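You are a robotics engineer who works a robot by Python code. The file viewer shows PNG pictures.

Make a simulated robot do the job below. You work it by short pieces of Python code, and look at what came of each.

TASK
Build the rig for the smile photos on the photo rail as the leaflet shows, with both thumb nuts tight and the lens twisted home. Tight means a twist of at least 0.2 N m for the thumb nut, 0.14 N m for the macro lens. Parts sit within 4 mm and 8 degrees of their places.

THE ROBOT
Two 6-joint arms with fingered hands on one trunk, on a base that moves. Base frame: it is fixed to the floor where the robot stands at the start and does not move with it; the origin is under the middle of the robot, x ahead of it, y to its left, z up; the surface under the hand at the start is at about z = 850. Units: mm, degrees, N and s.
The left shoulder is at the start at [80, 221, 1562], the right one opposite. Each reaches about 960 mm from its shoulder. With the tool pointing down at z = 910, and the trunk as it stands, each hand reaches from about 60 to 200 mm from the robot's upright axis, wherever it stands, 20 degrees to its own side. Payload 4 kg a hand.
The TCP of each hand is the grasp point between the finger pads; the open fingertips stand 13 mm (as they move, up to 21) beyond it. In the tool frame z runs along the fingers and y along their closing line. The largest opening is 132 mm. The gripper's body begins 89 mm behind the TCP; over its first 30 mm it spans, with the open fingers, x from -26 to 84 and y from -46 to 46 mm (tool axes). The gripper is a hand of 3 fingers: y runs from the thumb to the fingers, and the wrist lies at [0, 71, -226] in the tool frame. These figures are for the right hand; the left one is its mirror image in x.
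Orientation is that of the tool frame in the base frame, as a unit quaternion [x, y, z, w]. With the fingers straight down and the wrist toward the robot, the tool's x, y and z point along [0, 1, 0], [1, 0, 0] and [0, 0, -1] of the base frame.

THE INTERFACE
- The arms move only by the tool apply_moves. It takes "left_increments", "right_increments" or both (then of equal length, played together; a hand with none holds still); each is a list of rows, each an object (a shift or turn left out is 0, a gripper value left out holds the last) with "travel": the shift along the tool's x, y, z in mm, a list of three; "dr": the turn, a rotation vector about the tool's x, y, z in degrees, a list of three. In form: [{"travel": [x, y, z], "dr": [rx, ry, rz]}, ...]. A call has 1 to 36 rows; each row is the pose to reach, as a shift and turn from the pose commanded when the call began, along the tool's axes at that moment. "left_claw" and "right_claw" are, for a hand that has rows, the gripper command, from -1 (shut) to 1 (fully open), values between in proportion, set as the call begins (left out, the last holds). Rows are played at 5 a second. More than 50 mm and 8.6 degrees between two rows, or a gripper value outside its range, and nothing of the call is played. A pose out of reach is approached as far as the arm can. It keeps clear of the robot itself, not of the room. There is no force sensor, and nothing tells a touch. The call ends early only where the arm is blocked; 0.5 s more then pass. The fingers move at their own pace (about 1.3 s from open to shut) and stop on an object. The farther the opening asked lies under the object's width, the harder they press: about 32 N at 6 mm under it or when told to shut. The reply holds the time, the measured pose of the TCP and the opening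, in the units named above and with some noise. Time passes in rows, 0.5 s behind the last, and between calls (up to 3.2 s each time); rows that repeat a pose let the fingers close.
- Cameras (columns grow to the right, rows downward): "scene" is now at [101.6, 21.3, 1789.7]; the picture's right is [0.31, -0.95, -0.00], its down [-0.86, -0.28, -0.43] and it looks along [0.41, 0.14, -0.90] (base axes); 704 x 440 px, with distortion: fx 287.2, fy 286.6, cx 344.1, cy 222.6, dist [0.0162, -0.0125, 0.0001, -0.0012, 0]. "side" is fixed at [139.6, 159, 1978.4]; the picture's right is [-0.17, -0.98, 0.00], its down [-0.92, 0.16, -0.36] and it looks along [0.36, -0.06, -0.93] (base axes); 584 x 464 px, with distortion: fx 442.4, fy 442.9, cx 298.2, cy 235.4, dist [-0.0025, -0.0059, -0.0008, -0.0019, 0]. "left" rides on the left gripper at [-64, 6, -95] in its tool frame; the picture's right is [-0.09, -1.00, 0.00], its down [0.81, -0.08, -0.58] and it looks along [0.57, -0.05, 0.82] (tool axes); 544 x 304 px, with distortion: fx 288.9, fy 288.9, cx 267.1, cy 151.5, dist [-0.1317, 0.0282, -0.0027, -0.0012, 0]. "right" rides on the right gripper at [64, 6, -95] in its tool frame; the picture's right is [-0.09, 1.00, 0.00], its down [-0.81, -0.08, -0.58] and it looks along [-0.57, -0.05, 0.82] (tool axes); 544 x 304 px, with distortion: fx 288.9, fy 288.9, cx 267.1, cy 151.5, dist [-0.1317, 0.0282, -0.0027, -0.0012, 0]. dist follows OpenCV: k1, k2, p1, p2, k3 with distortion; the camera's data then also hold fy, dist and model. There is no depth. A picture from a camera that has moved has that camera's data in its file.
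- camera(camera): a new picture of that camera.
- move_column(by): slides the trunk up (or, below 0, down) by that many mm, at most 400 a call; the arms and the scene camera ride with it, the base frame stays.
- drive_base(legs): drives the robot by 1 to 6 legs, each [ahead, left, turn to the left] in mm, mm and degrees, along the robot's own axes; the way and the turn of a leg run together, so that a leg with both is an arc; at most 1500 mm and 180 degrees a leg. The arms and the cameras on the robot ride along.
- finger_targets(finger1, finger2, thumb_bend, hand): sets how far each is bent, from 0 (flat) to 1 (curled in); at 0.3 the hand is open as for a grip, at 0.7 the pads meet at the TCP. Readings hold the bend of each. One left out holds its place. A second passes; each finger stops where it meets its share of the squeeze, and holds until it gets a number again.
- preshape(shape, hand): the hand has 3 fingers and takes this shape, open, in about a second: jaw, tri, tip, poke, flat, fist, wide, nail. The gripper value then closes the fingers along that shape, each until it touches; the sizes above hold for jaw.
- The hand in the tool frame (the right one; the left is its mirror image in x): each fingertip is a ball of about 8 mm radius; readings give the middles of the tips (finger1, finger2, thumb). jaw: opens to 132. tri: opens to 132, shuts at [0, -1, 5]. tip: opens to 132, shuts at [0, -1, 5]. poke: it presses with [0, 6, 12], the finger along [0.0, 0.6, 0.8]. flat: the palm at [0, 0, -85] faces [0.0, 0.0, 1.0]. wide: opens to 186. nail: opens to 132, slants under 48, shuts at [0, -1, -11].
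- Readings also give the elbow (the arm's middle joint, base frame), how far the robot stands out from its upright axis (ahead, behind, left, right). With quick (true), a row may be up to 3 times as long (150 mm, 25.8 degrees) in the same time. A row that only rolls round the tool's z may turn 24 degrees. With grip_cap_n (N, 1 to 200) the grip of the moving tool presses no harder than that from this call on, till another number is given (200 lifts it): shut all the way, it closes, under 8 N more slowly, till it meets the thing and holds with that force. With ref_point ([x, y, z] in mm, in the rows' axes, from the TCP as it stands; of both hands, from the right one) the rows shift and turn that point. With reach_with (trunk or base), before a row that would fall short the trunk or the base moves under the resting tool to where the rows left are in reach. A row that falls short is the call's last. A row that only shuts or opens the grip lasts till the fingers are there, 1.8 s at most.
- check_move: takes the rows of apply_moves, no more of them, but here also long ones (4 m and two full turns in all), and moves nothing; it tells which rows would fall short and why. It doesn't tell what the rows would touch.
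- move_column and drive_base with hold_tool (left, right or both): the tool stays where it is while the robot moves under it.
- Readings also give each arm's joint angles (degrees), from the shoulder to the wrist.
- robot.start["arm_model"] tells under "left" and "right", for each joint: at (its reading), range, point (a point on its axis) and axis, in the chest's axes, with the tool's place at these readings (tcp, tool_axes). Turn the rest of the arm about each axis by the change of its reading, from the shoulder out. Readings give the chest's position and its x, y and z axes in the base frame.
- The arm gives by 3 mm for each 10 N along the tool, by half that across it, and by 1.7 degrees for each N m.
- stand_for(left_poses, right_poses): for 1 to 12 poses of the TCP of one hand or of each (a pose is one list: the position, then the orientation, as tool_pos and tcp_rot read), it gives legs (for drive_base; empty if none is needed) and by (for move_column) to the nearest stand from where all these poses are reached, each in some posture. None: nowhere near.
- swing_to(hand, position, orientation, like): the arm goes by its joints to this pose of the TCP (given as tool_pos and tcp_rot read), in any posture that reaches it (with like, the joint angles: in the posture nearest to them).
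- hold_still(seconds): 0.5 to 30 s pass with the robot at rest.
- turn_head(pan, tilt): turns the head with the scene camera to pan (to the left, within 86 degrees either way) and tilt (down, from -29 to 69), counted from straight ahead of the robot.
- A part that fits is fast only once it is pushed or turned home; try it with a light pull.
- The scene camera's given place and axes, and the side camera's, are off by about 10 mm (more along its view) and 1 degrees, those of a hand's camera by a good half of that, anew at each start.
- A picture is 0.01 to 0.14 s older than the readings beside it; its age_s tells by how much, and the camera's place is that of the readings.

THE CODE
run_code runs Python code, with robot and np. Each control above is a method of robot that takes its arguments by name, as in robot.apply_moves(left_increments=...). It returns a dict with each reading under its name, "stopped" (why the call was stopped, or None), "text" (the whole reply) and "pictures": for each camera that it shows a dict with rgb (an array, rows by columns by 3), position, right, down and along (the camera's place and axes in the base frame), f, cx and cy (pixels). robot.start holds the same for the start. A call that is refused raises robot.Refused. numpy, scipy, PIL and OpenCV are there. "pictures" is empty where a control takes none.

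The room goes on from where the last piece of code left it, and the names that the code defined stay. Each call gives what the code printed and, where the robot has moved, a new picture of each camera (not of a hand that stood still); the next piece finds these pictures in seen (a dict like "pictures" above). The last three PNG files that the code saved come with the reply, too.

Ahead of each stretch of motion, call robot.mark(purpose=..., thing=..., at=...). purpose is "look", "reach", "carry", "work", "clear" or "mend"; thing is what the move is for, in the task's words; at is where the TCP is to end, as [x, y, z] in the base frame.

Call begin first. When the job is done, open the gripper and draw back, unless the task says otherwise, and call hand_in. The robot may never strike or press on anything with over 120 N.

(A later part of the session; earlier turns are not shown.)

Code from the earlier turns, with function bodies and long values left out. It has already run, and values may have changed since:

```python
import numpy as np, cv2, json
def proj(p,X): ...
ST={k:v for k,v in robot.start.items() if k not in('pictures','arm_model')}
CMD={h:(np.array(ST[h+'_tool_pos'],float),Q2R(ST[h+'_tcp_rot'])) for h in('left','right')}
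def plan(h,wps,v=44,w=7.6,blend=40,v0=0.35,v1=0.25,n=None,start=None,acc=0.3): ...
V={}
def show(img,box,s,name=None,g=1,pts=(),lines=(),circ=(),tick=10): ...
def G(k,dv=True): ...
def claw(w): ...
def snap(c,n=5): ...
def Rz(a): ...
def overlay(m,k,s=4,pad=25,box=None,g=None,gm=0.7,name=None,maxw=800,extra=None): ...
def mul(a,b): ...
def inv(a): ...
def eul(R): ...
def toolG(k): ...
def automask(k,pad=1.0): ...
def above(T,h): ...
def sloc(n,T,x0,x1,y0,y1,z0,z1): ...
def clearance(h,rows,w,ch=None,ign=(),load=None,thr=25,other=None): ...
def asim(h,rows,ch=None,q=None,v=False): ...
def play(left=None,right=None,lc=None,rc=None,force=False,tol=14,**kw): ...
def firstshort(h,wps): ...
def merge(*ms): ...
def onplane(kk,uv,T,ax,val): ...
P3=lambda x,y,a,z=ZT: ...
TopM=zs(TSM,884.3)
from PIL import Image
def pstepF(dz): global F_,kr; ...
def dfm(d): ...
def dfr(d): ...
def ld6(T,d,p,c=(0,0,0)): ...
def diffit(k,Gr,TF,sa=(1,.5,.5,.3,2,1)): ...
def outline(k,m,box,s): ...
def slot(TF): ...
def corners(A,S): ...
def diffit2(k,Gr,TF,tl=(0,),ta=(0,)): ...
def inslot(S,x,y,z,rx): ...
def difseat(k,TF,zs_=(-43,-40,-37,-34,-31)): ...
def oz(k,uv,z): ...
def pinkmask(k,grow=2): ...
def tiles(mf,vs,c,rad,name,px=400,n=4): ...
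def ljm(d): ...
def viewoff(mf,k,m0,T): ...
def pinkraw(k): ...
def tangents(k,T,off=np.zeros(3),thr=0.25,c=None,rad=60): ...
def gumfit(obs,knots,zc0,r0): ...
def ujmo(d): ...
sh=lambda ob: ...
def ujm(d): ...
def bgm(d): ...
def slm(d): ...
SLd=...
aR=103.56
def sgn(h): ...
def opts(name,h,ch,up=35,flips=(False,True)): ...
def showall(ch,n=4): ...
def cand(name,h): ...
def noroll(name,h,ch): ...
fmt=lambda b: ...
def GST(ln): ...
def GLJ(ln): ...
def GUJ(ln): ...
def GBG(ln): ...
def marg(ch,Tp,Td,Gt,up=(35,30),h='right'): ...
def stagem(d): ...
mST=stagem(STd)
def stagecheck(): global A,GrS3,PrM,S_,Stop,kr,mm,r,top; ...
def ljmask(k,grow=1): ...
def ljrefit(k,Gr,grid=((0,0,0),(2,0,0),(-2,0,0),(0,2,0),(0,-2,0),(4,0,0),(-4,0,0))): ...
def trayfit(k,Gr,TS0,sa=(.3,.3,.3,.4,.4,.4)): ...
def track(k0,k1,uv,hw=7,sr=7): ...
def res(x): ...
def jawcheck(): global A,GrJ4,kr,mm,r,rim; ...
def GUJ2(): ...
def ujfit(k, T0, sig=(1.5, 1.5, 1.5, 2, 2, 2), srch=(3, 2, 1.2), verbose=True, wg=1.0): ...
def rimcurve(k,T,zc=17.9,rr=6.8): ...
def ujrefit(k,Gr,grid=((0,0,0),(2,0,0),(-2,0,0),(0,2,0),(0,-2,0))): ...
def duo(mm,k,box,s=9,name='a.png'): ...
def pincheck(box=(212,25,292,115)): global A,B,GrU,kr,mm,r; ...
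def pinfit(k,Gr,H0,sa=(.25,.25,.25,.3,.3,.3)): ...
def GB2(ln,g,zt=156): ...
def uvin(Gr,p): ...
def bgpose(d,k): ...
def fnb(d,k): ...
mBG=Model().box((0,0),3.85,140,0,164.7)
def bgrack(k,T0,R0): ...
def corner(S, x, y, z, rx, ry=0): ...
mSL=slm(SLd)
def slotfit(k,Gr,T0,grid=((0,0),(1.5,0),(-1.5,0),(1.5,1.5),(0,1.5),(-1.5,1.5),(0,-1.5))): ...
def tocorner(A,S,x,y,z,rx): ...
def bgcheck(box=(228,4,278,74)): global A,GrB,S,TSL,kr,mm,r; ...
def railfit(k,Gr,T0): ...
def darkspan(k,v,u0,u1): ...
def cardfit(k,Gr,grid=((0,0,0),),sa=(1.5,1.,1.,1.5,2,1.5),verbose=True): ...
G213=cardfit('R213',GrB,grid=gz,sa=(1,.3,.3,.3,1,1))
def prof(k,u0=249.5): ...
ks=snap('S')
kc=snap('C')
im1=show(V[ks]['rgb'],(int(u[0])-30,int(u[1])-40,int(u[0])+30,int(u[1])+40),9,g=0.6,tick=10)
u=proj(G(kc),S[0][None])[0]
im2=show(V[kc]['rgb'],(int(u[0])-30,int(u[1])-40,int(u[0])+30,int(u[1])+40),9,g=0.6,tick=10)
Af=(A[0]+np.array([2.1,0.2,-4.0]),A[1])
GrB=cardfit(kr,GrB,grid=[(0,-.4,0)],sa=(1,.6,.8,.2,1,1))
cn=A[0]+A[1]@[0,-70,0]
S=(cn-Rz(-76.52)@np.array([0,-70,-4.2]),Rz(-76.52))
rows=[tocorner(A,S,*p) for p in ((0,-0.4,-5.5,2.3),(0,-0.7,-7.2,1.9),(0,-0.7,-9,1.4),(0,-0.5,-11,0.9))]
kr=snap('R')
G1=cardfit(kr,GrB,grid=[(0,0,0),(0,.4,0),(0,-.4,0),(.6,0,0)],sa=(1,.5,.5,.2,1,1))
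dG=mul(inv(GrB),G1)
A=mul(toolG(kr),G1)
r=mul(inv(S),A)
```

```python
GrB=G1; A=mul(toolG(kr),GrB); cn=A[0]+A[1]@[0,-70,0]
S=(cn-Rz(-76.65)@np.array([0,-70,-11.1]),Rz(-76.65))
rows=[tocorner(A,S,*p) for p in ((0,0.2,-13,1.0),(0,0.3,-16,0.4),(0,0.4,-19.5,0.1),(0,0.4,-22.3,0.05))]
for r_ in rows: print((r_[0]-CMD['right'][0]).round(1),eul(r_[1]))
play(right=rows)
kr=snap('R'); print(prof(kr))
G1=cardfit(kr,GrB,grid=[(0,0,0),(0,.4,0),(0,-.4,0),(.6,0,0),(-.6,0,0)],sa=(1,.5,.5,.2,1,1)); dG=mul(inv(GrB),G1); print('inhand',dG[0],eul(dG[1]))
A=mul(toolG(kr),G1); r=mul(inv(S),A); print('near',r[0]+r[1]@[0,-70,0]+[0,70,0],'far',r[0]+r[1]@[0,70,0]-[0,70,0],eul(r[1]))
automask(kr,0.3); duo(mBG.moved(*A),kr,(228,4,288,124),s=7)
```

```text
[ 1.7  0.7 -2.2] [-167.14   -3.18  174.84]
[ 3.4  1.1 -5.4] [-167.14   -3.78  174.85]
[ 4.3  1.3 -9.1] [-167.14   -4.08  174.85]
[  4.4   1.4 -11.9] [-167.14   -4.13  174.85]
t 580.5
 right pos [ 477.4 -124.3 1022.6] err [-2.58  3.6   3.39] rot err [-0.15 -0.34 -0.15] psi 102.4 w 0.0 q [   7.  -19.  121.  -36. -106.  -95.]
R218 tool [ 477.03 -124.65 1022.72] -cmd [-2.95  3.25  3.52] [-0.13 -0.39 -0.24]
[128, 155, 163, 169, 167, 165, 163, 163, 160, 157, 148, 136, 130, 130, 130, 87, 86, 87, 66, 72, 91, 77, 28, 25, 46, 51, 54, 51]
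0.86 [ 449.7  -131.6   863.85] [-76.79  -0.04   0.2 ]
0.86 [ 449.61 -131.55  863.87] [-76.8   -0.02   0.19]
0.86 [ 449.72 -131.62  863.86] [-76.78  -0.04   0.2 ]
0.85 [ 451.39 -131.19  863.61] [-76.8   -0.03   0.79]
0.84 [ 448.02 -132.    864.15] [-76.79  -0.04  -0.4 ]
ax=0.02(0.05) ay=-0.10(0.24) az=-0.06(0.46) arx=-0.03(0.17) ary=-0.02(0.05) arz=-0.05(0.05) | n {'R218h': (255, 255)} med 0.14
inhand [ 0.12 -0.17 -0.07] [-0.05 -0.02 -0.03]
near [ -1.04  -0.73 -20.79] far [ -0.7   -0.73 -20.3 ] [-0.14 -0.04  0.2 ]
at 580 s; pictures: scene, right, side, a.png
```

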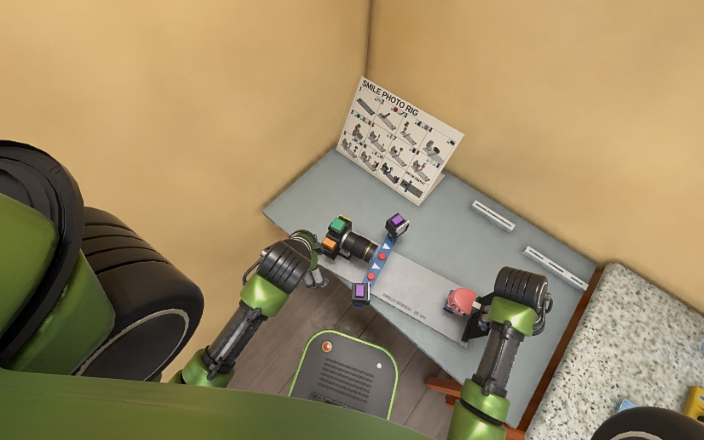

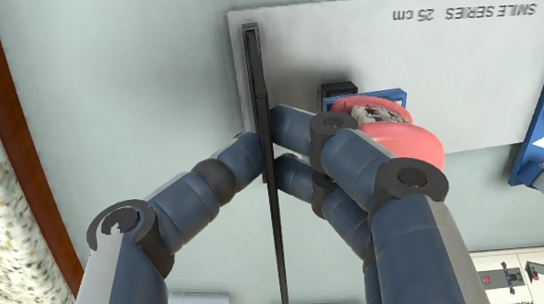

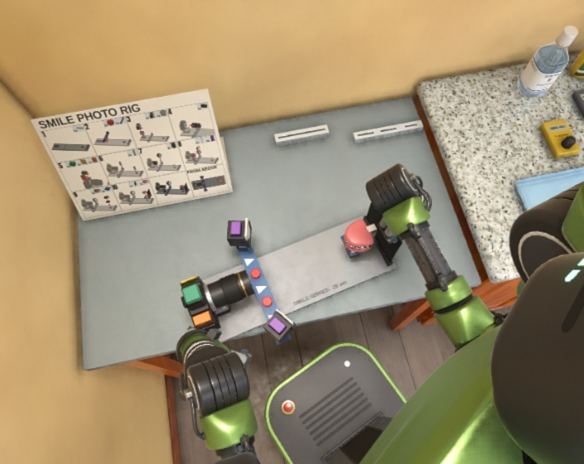

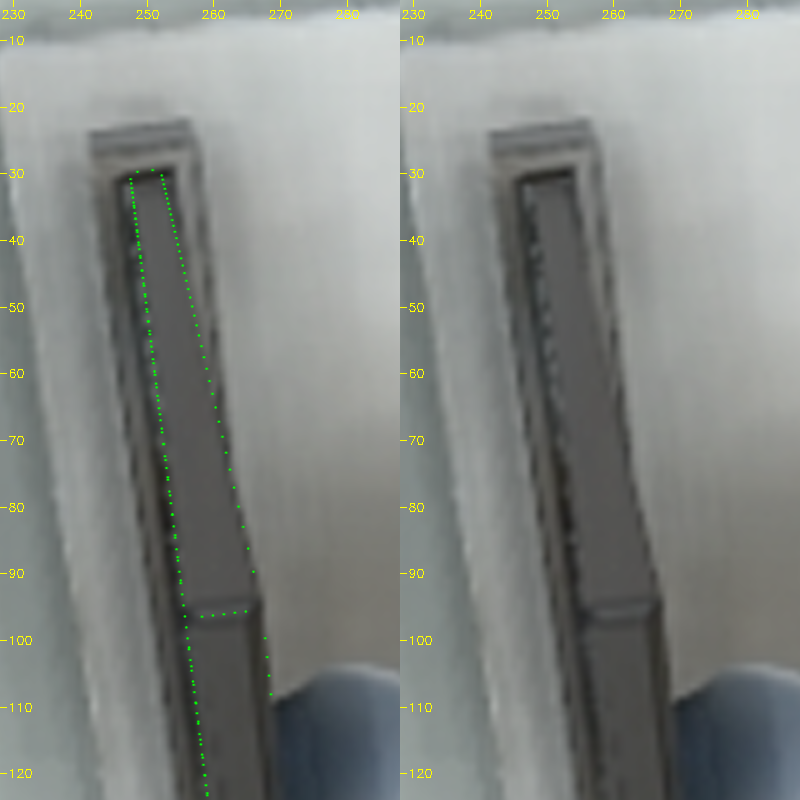

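```python
GrB=G1; TBs=P3(517,-115.5,aR-180,865); sloc('bg',TBs,-3,3,-70,70,0,165)
C0=CMD['right']; C1=(C0[0]+np.array([-0.8,0,1.3]),C0[1])
Pk=(np.array([455,-270,1075.]),Rz(-8)@C0[1])
rows=plan('right',[above(C1,36),Pk],start=C1,v=26,w=4,blend=10,v0=0.3,v1=0.35)
asim('right',rows); clearance('right',rows,40,other=([CMD['left']],64),thr=60); print(firstshort('right',rows))
for r_ in rows: print(r_[0].round(1))
```

```text
right 10 rows, min margin 2 at 6, max dq 5, end [  40.  -19.  130.  -35.  -99. -121.]
  right clear: bg 14 (tip@0), ujaw 25 (tip@0), ujarm 26 (tip@0), hinge 36 (tip@0), ljaw 48 (tip@0), ARM 276 (upper/fore@9)
(None, '')
[ 479.2 -127.9 1027.4]
[ 479.2 -127.9 1041.2]
[ 477.8 -136.3 1057.5]
[ 473.9 -158.8 1060.5]
[ 470.1 -181.2 1063.4]
[ 466.3 -203.7 1066.4]
[ 462.5 -226.2 1069.3]
[ 458.8 -247.5 1072.1]
[ 456.3 -262.1 1074. ]
[ 455. -270. 1075.]
at 580 s; pictures: scene, side
```

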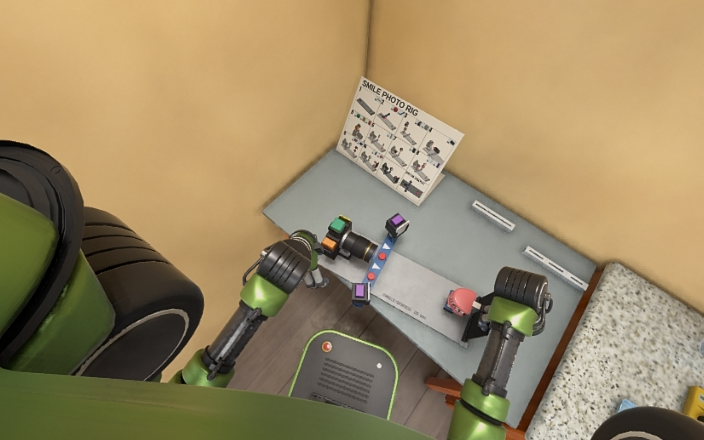

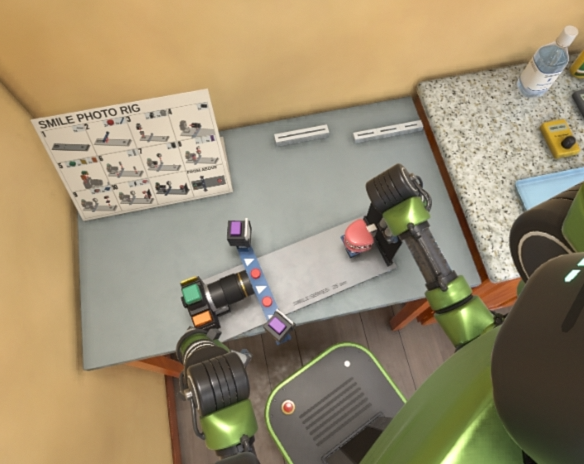

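```python
Pk=(np.array([520,-285,1080.]),Rz(-8)@C0[1])
robot.mark(purpose='clear',thing='background card',at=[float(v) for v in Pk[0]])
play(right=[C1]*3,rc=claw(44))
kr=snap('R'); Gq=mul(inv(toolG(kr)),A)
G2=cardfit(kr,Gq,grid=[(0,0,0),(0,.6,0),(0,-.6,0)],sa=(2,.7,.7,.2,1,1)); A2=mul(toolG(kr),G2); print(A2[0],eul(A2[1]))
automask(kr,0.3); duo(mBG.moved(*A2),kr,(218,4,308,204),s=4)
rows=plan('right',[above(C1,38),Pk],start=C1,v=26,w=4,blend=10,v0=0.3,v1=0.35)
asim('right',rows); clearance('right',rows,44,other=([CMD['left']],64),thr=60); print(firstshort('right',rows))
```

```text
t 581.6
 right pos [ 478.9 -125.3 1022.3] err [-0.28  2.6   1.79] rot err [-0.14 -0.45 -0.16] psi 102.4 w 40.9 q [   7.  -19.  121.  -36. -106.  -95.]
R219 tool [ 478.73 -125.53 1022.07] -cmd [-0.46  2.37  1.57] [-0.14 -0.43 -0.19]
0.52 [ 449.63 -132.26  863.71] [-77.25  -0.11   0.17]
0.46 [ 448.98 -128.3   863.72] [-77.51   1.21   0.22]
0.47 [ 449.91 -132.42  863.6 ] [-77.21  -0.23   0.22]
ax=0.67(0.07) ay=-0.13(0.29) az=-0.16(0.64) arx=-0.03(0.19) ary=-0.07(0.05) arz=-0.46(0.06) | n {'R219h': (271, 315)} med 0.41
[ 517.91 -116.82  863.92] [-77.25  -0.11   0.17]
  right 10 rows, min margin 5 at 2, max dq 6, end [  40.   -9.  122.  -35. -101. -122.]
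  right clear: bg 16 (tip@0), ujaw 25 (tip@0), ujarm 27 (tip@0), hinge 37 (tip@0), ljaw 48 (tip@0), ARM 289 (upper/wrist@7)
(None, '')
at 582 s; pictures: scene, right, side, a.png
```

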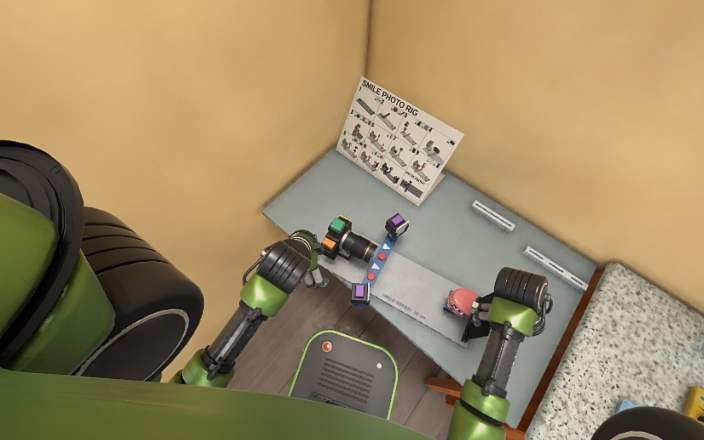

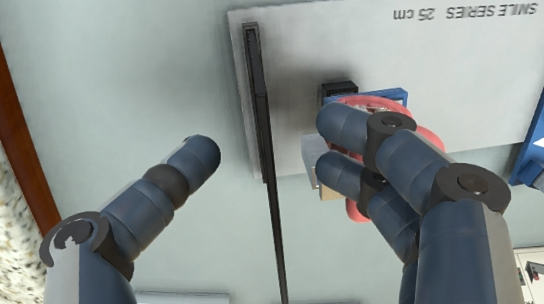

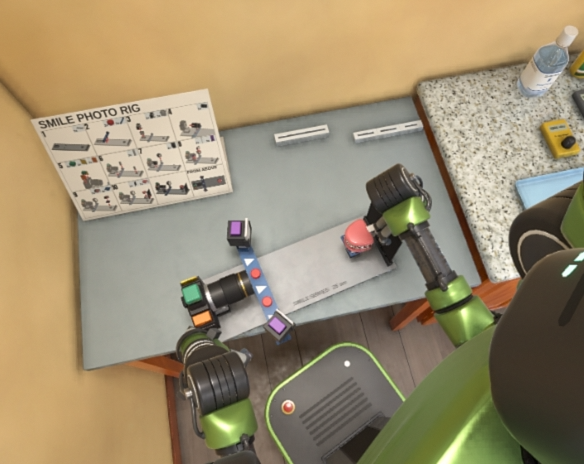

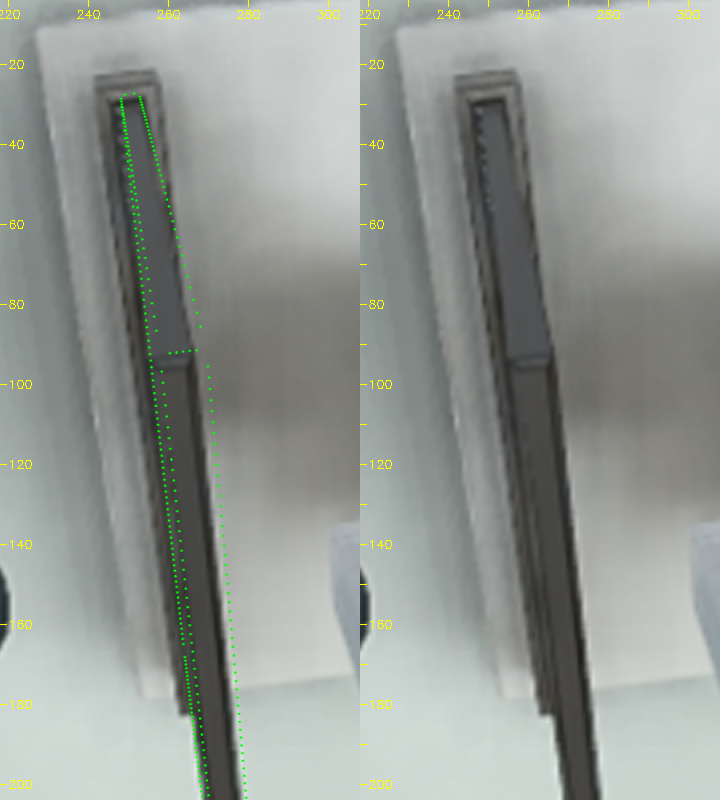

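```python
for r_ in rows[:5]: print(r_[0].round(1))
play(right=rows)
ks=snap('S'); kc=snap('C'); kr=snap('R'); kl=snap('L')
im1=show(V[ks]['rgb'],(165,190,425,360),4.2,g=0.8,tick=20); Image.fromarray(im1).save('a.png')
im2=show(V[kc]['rgb'],(305,200,515,360),5.2,g=0.8,tick=20); Image.fromarray(im2).save('b.png')
```

```text
[ 479.2 -127.9 1028.2]
[ 479.2 -127.9 1043.6]
[ 482.  -138.8 1060. ]
[ 488.4 -163.3 1063.4]
[ 494.8 -187.9 1066.7]
t 584.0
 right pos [ 516.6 -284.4 1082. ] err [-3.4  0.6  2. ] rot err [ 0.07 -0.1  -0.09] psi 94.4 w 44.6 q [  41.  -10.  124.  -34. -102. -123.]
R220 tool [ 516.48 -283.89 1082.16] -cmd [-3.52  1.11  2.16] [ 0.15 -0.11  0.  ]
L75 tool [ 274.71  287.07 1089.53] -cmd [-1.09  3.07  0.63] [-0.2  -0.09  0.03]
at 584 s; pictures: scene, right, side, a.png, b.png
```

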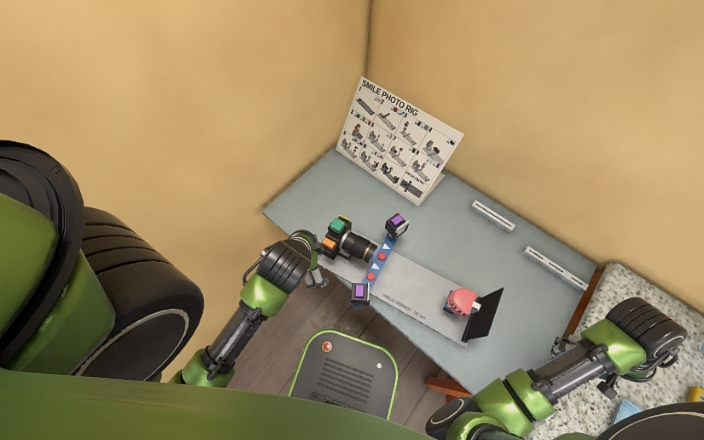

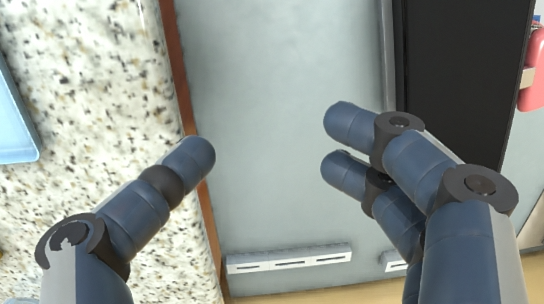

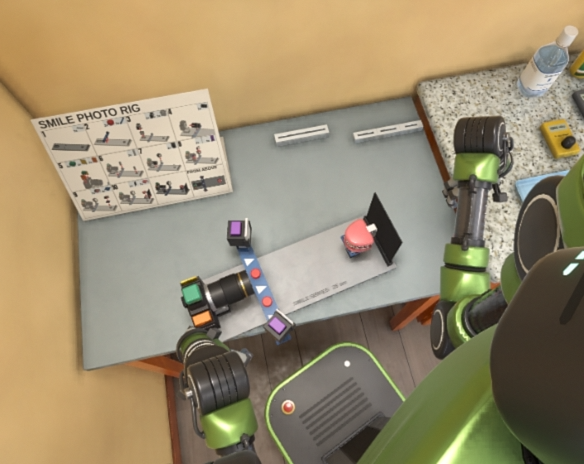

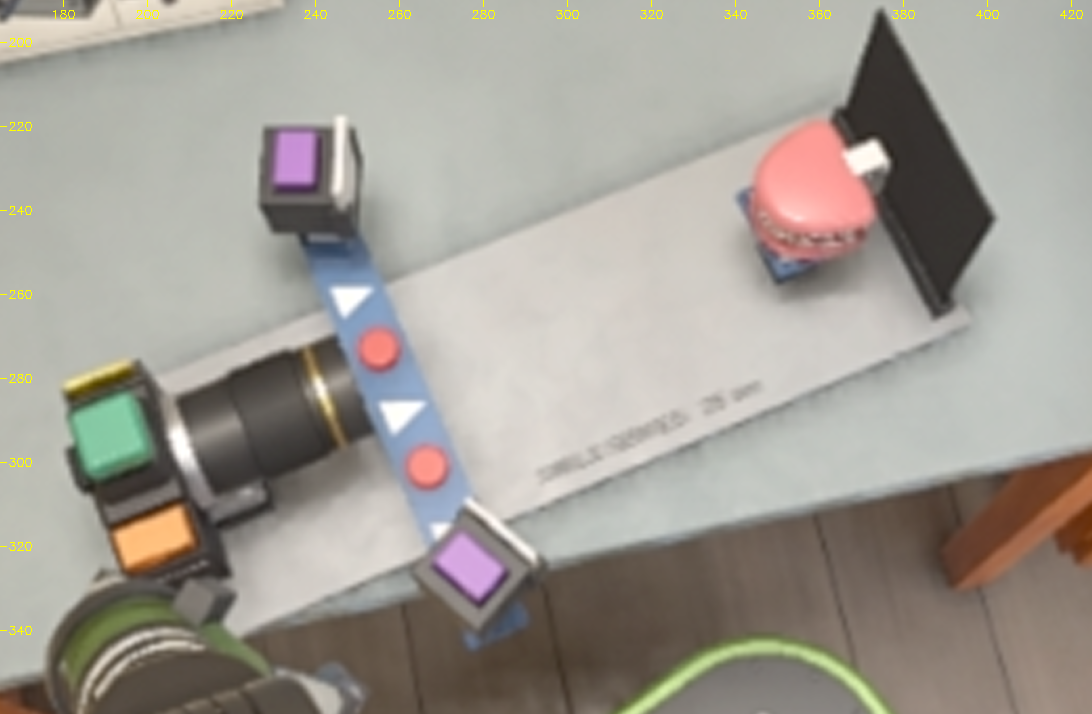

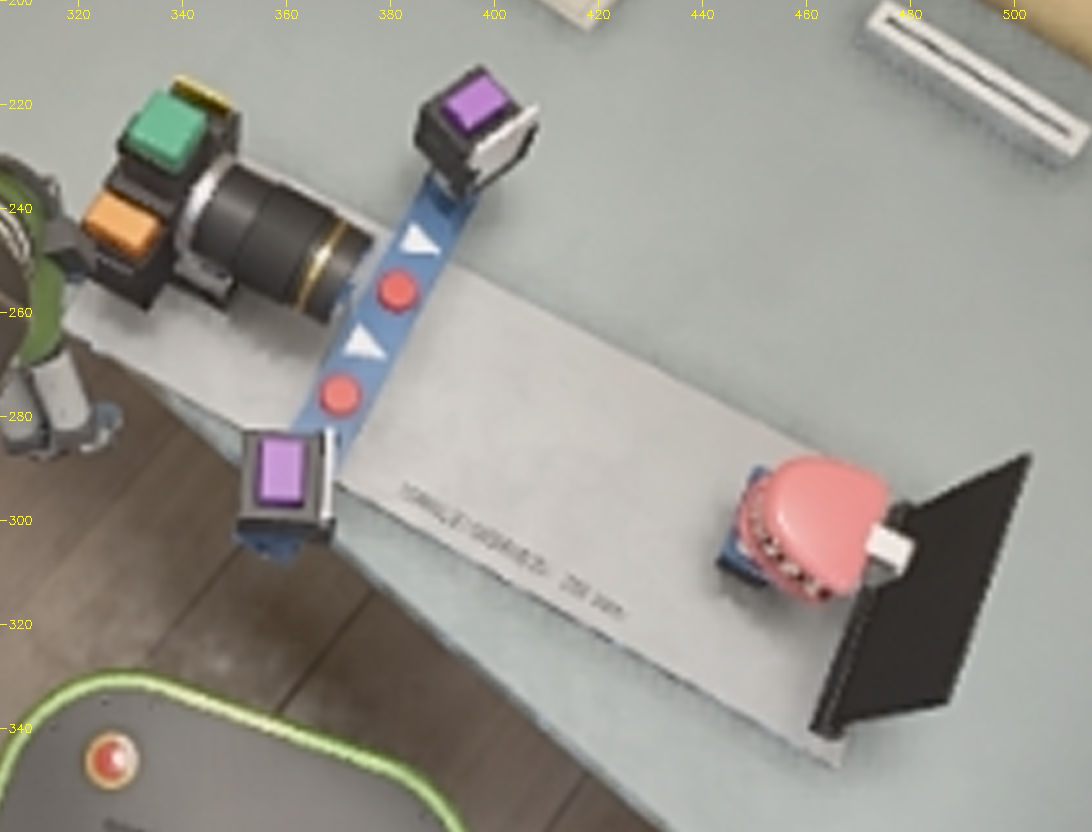

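```python
im=show(V[ks]['rgb'],(25,85,240,225),5.5,g=0.9,tick=50); Image.fromarray(im).save('a.png')
Image.fromarray(np.asarray(V[kl]['rgb'])).resize((1088,608),Image.BICUBIC).save('b.png')
import glob
print(sorted(glob.glob('*.png'))[:80])
```

```text
['L1.png', 'L2.png', 'L3.png', 'a.png', 'b.png', 'c.png', 'o1.png', 'scene_now.png', 'side_now.png']
at 584 s; pictures: a.png, b.png
```

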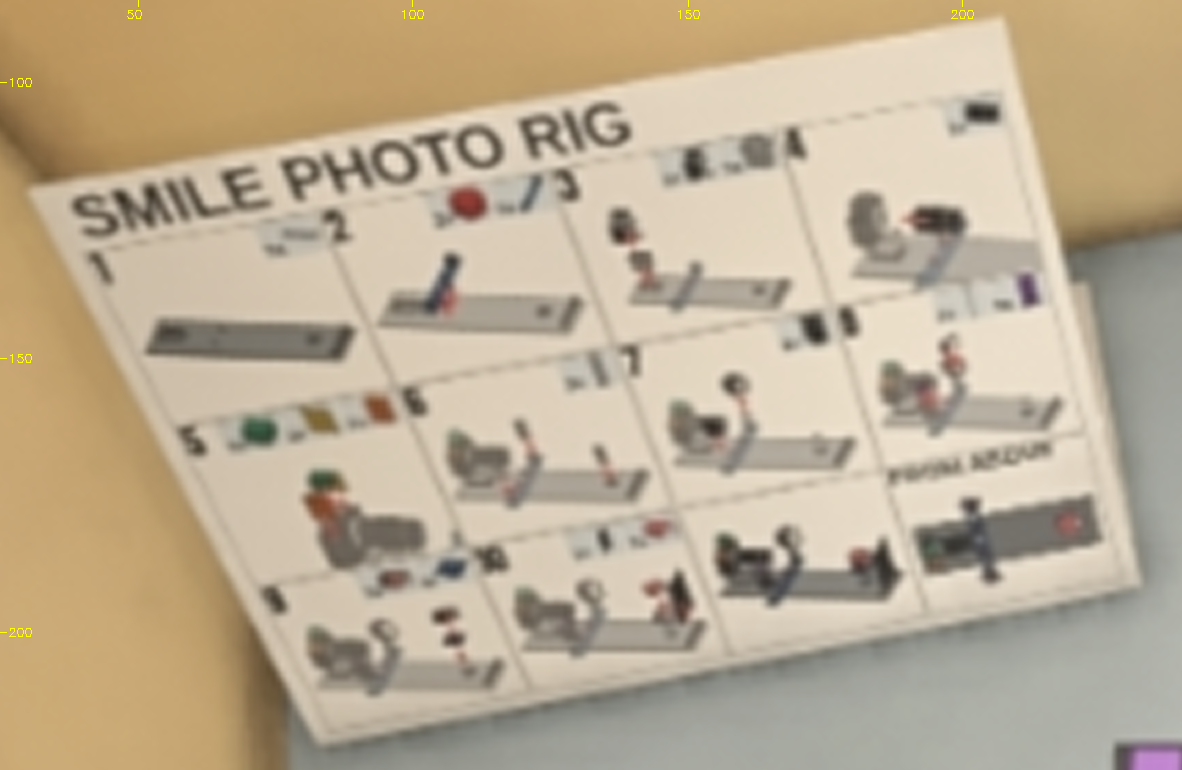

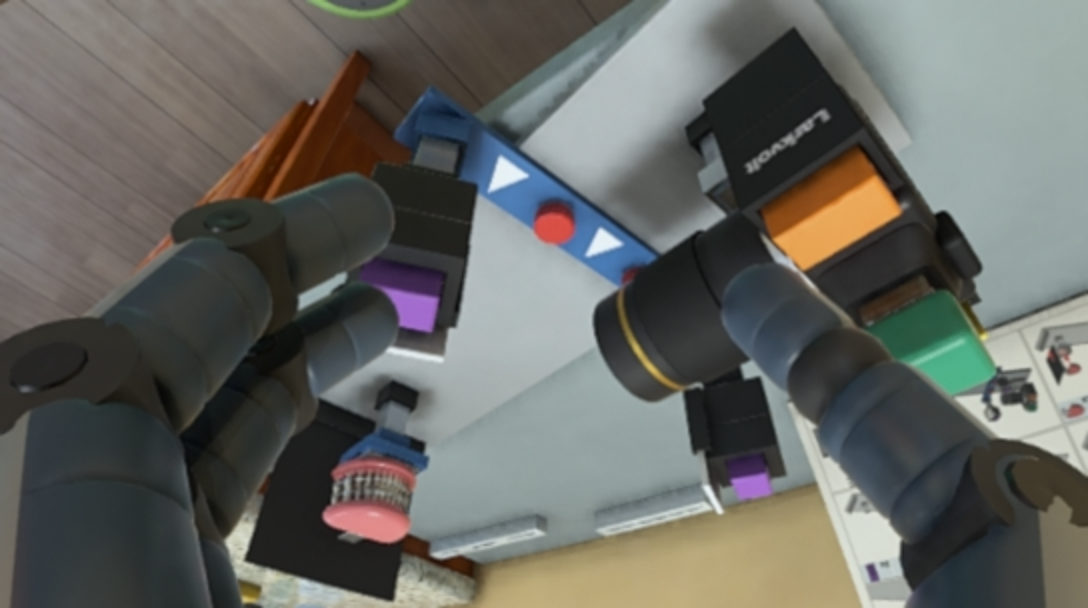

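```python
im=show(V[kl]['rgb'],(120,180,240,304),7,g=0.8,tick=20); Image.fromarray(im[::-1,::-1].copy()).save('a.png')
clearance('left',[CMD['left']],ST['left_gripper_width'],thr=150); clearance('right',[CMD['right']],ST['right_gripper_width'],thr=150)
print(ST['left_gripper_width'],ST['right_gripper_width'])
# final poses of the tall parts, from the parked left camera
automask(kl,0.3); overlay(merge(mBG.moved(*TBs),mST.moved(*P3(499.7,-45,aR,914.6))),kl,s=6,box=(110,180,250,304),name='b.png',maxw=900);
```

```text
left clear: obat 70 (tip@0), cam 81 (tip@0), trigger 87 (tip@0), shoulder 95 (tip@0), hump 99 (tip@0), shoe 100 (tip@0), batN 102 (tip@0), flashA 108 (tip@0), eye 110 (tip@0), ring 115 (tip@0), lens 116 (tip@0), difN 125 (tip@0)
  right clear: bg 128 (tip@0)
63.3 44.6
at 584 s; pictures: a.png, b.png
```

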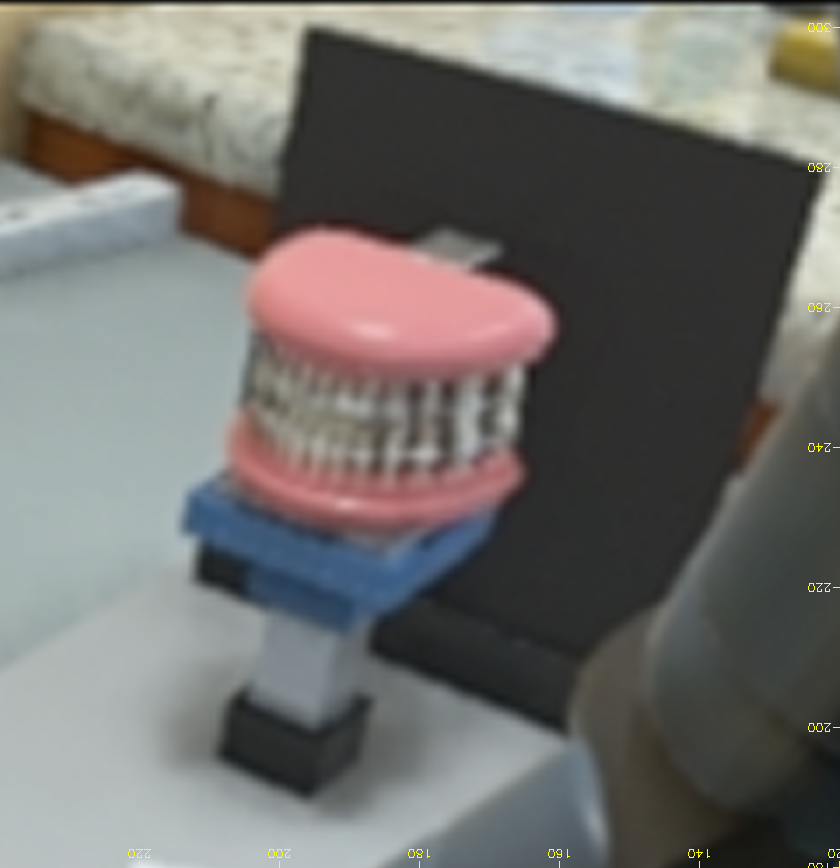

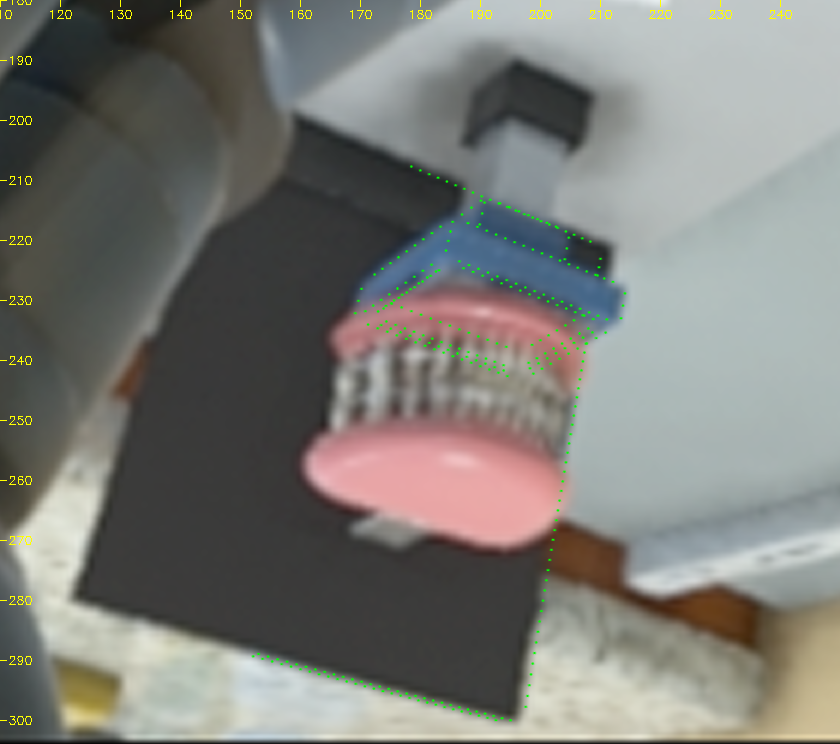

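Request:
hand_in()

```text
Handed in.
```

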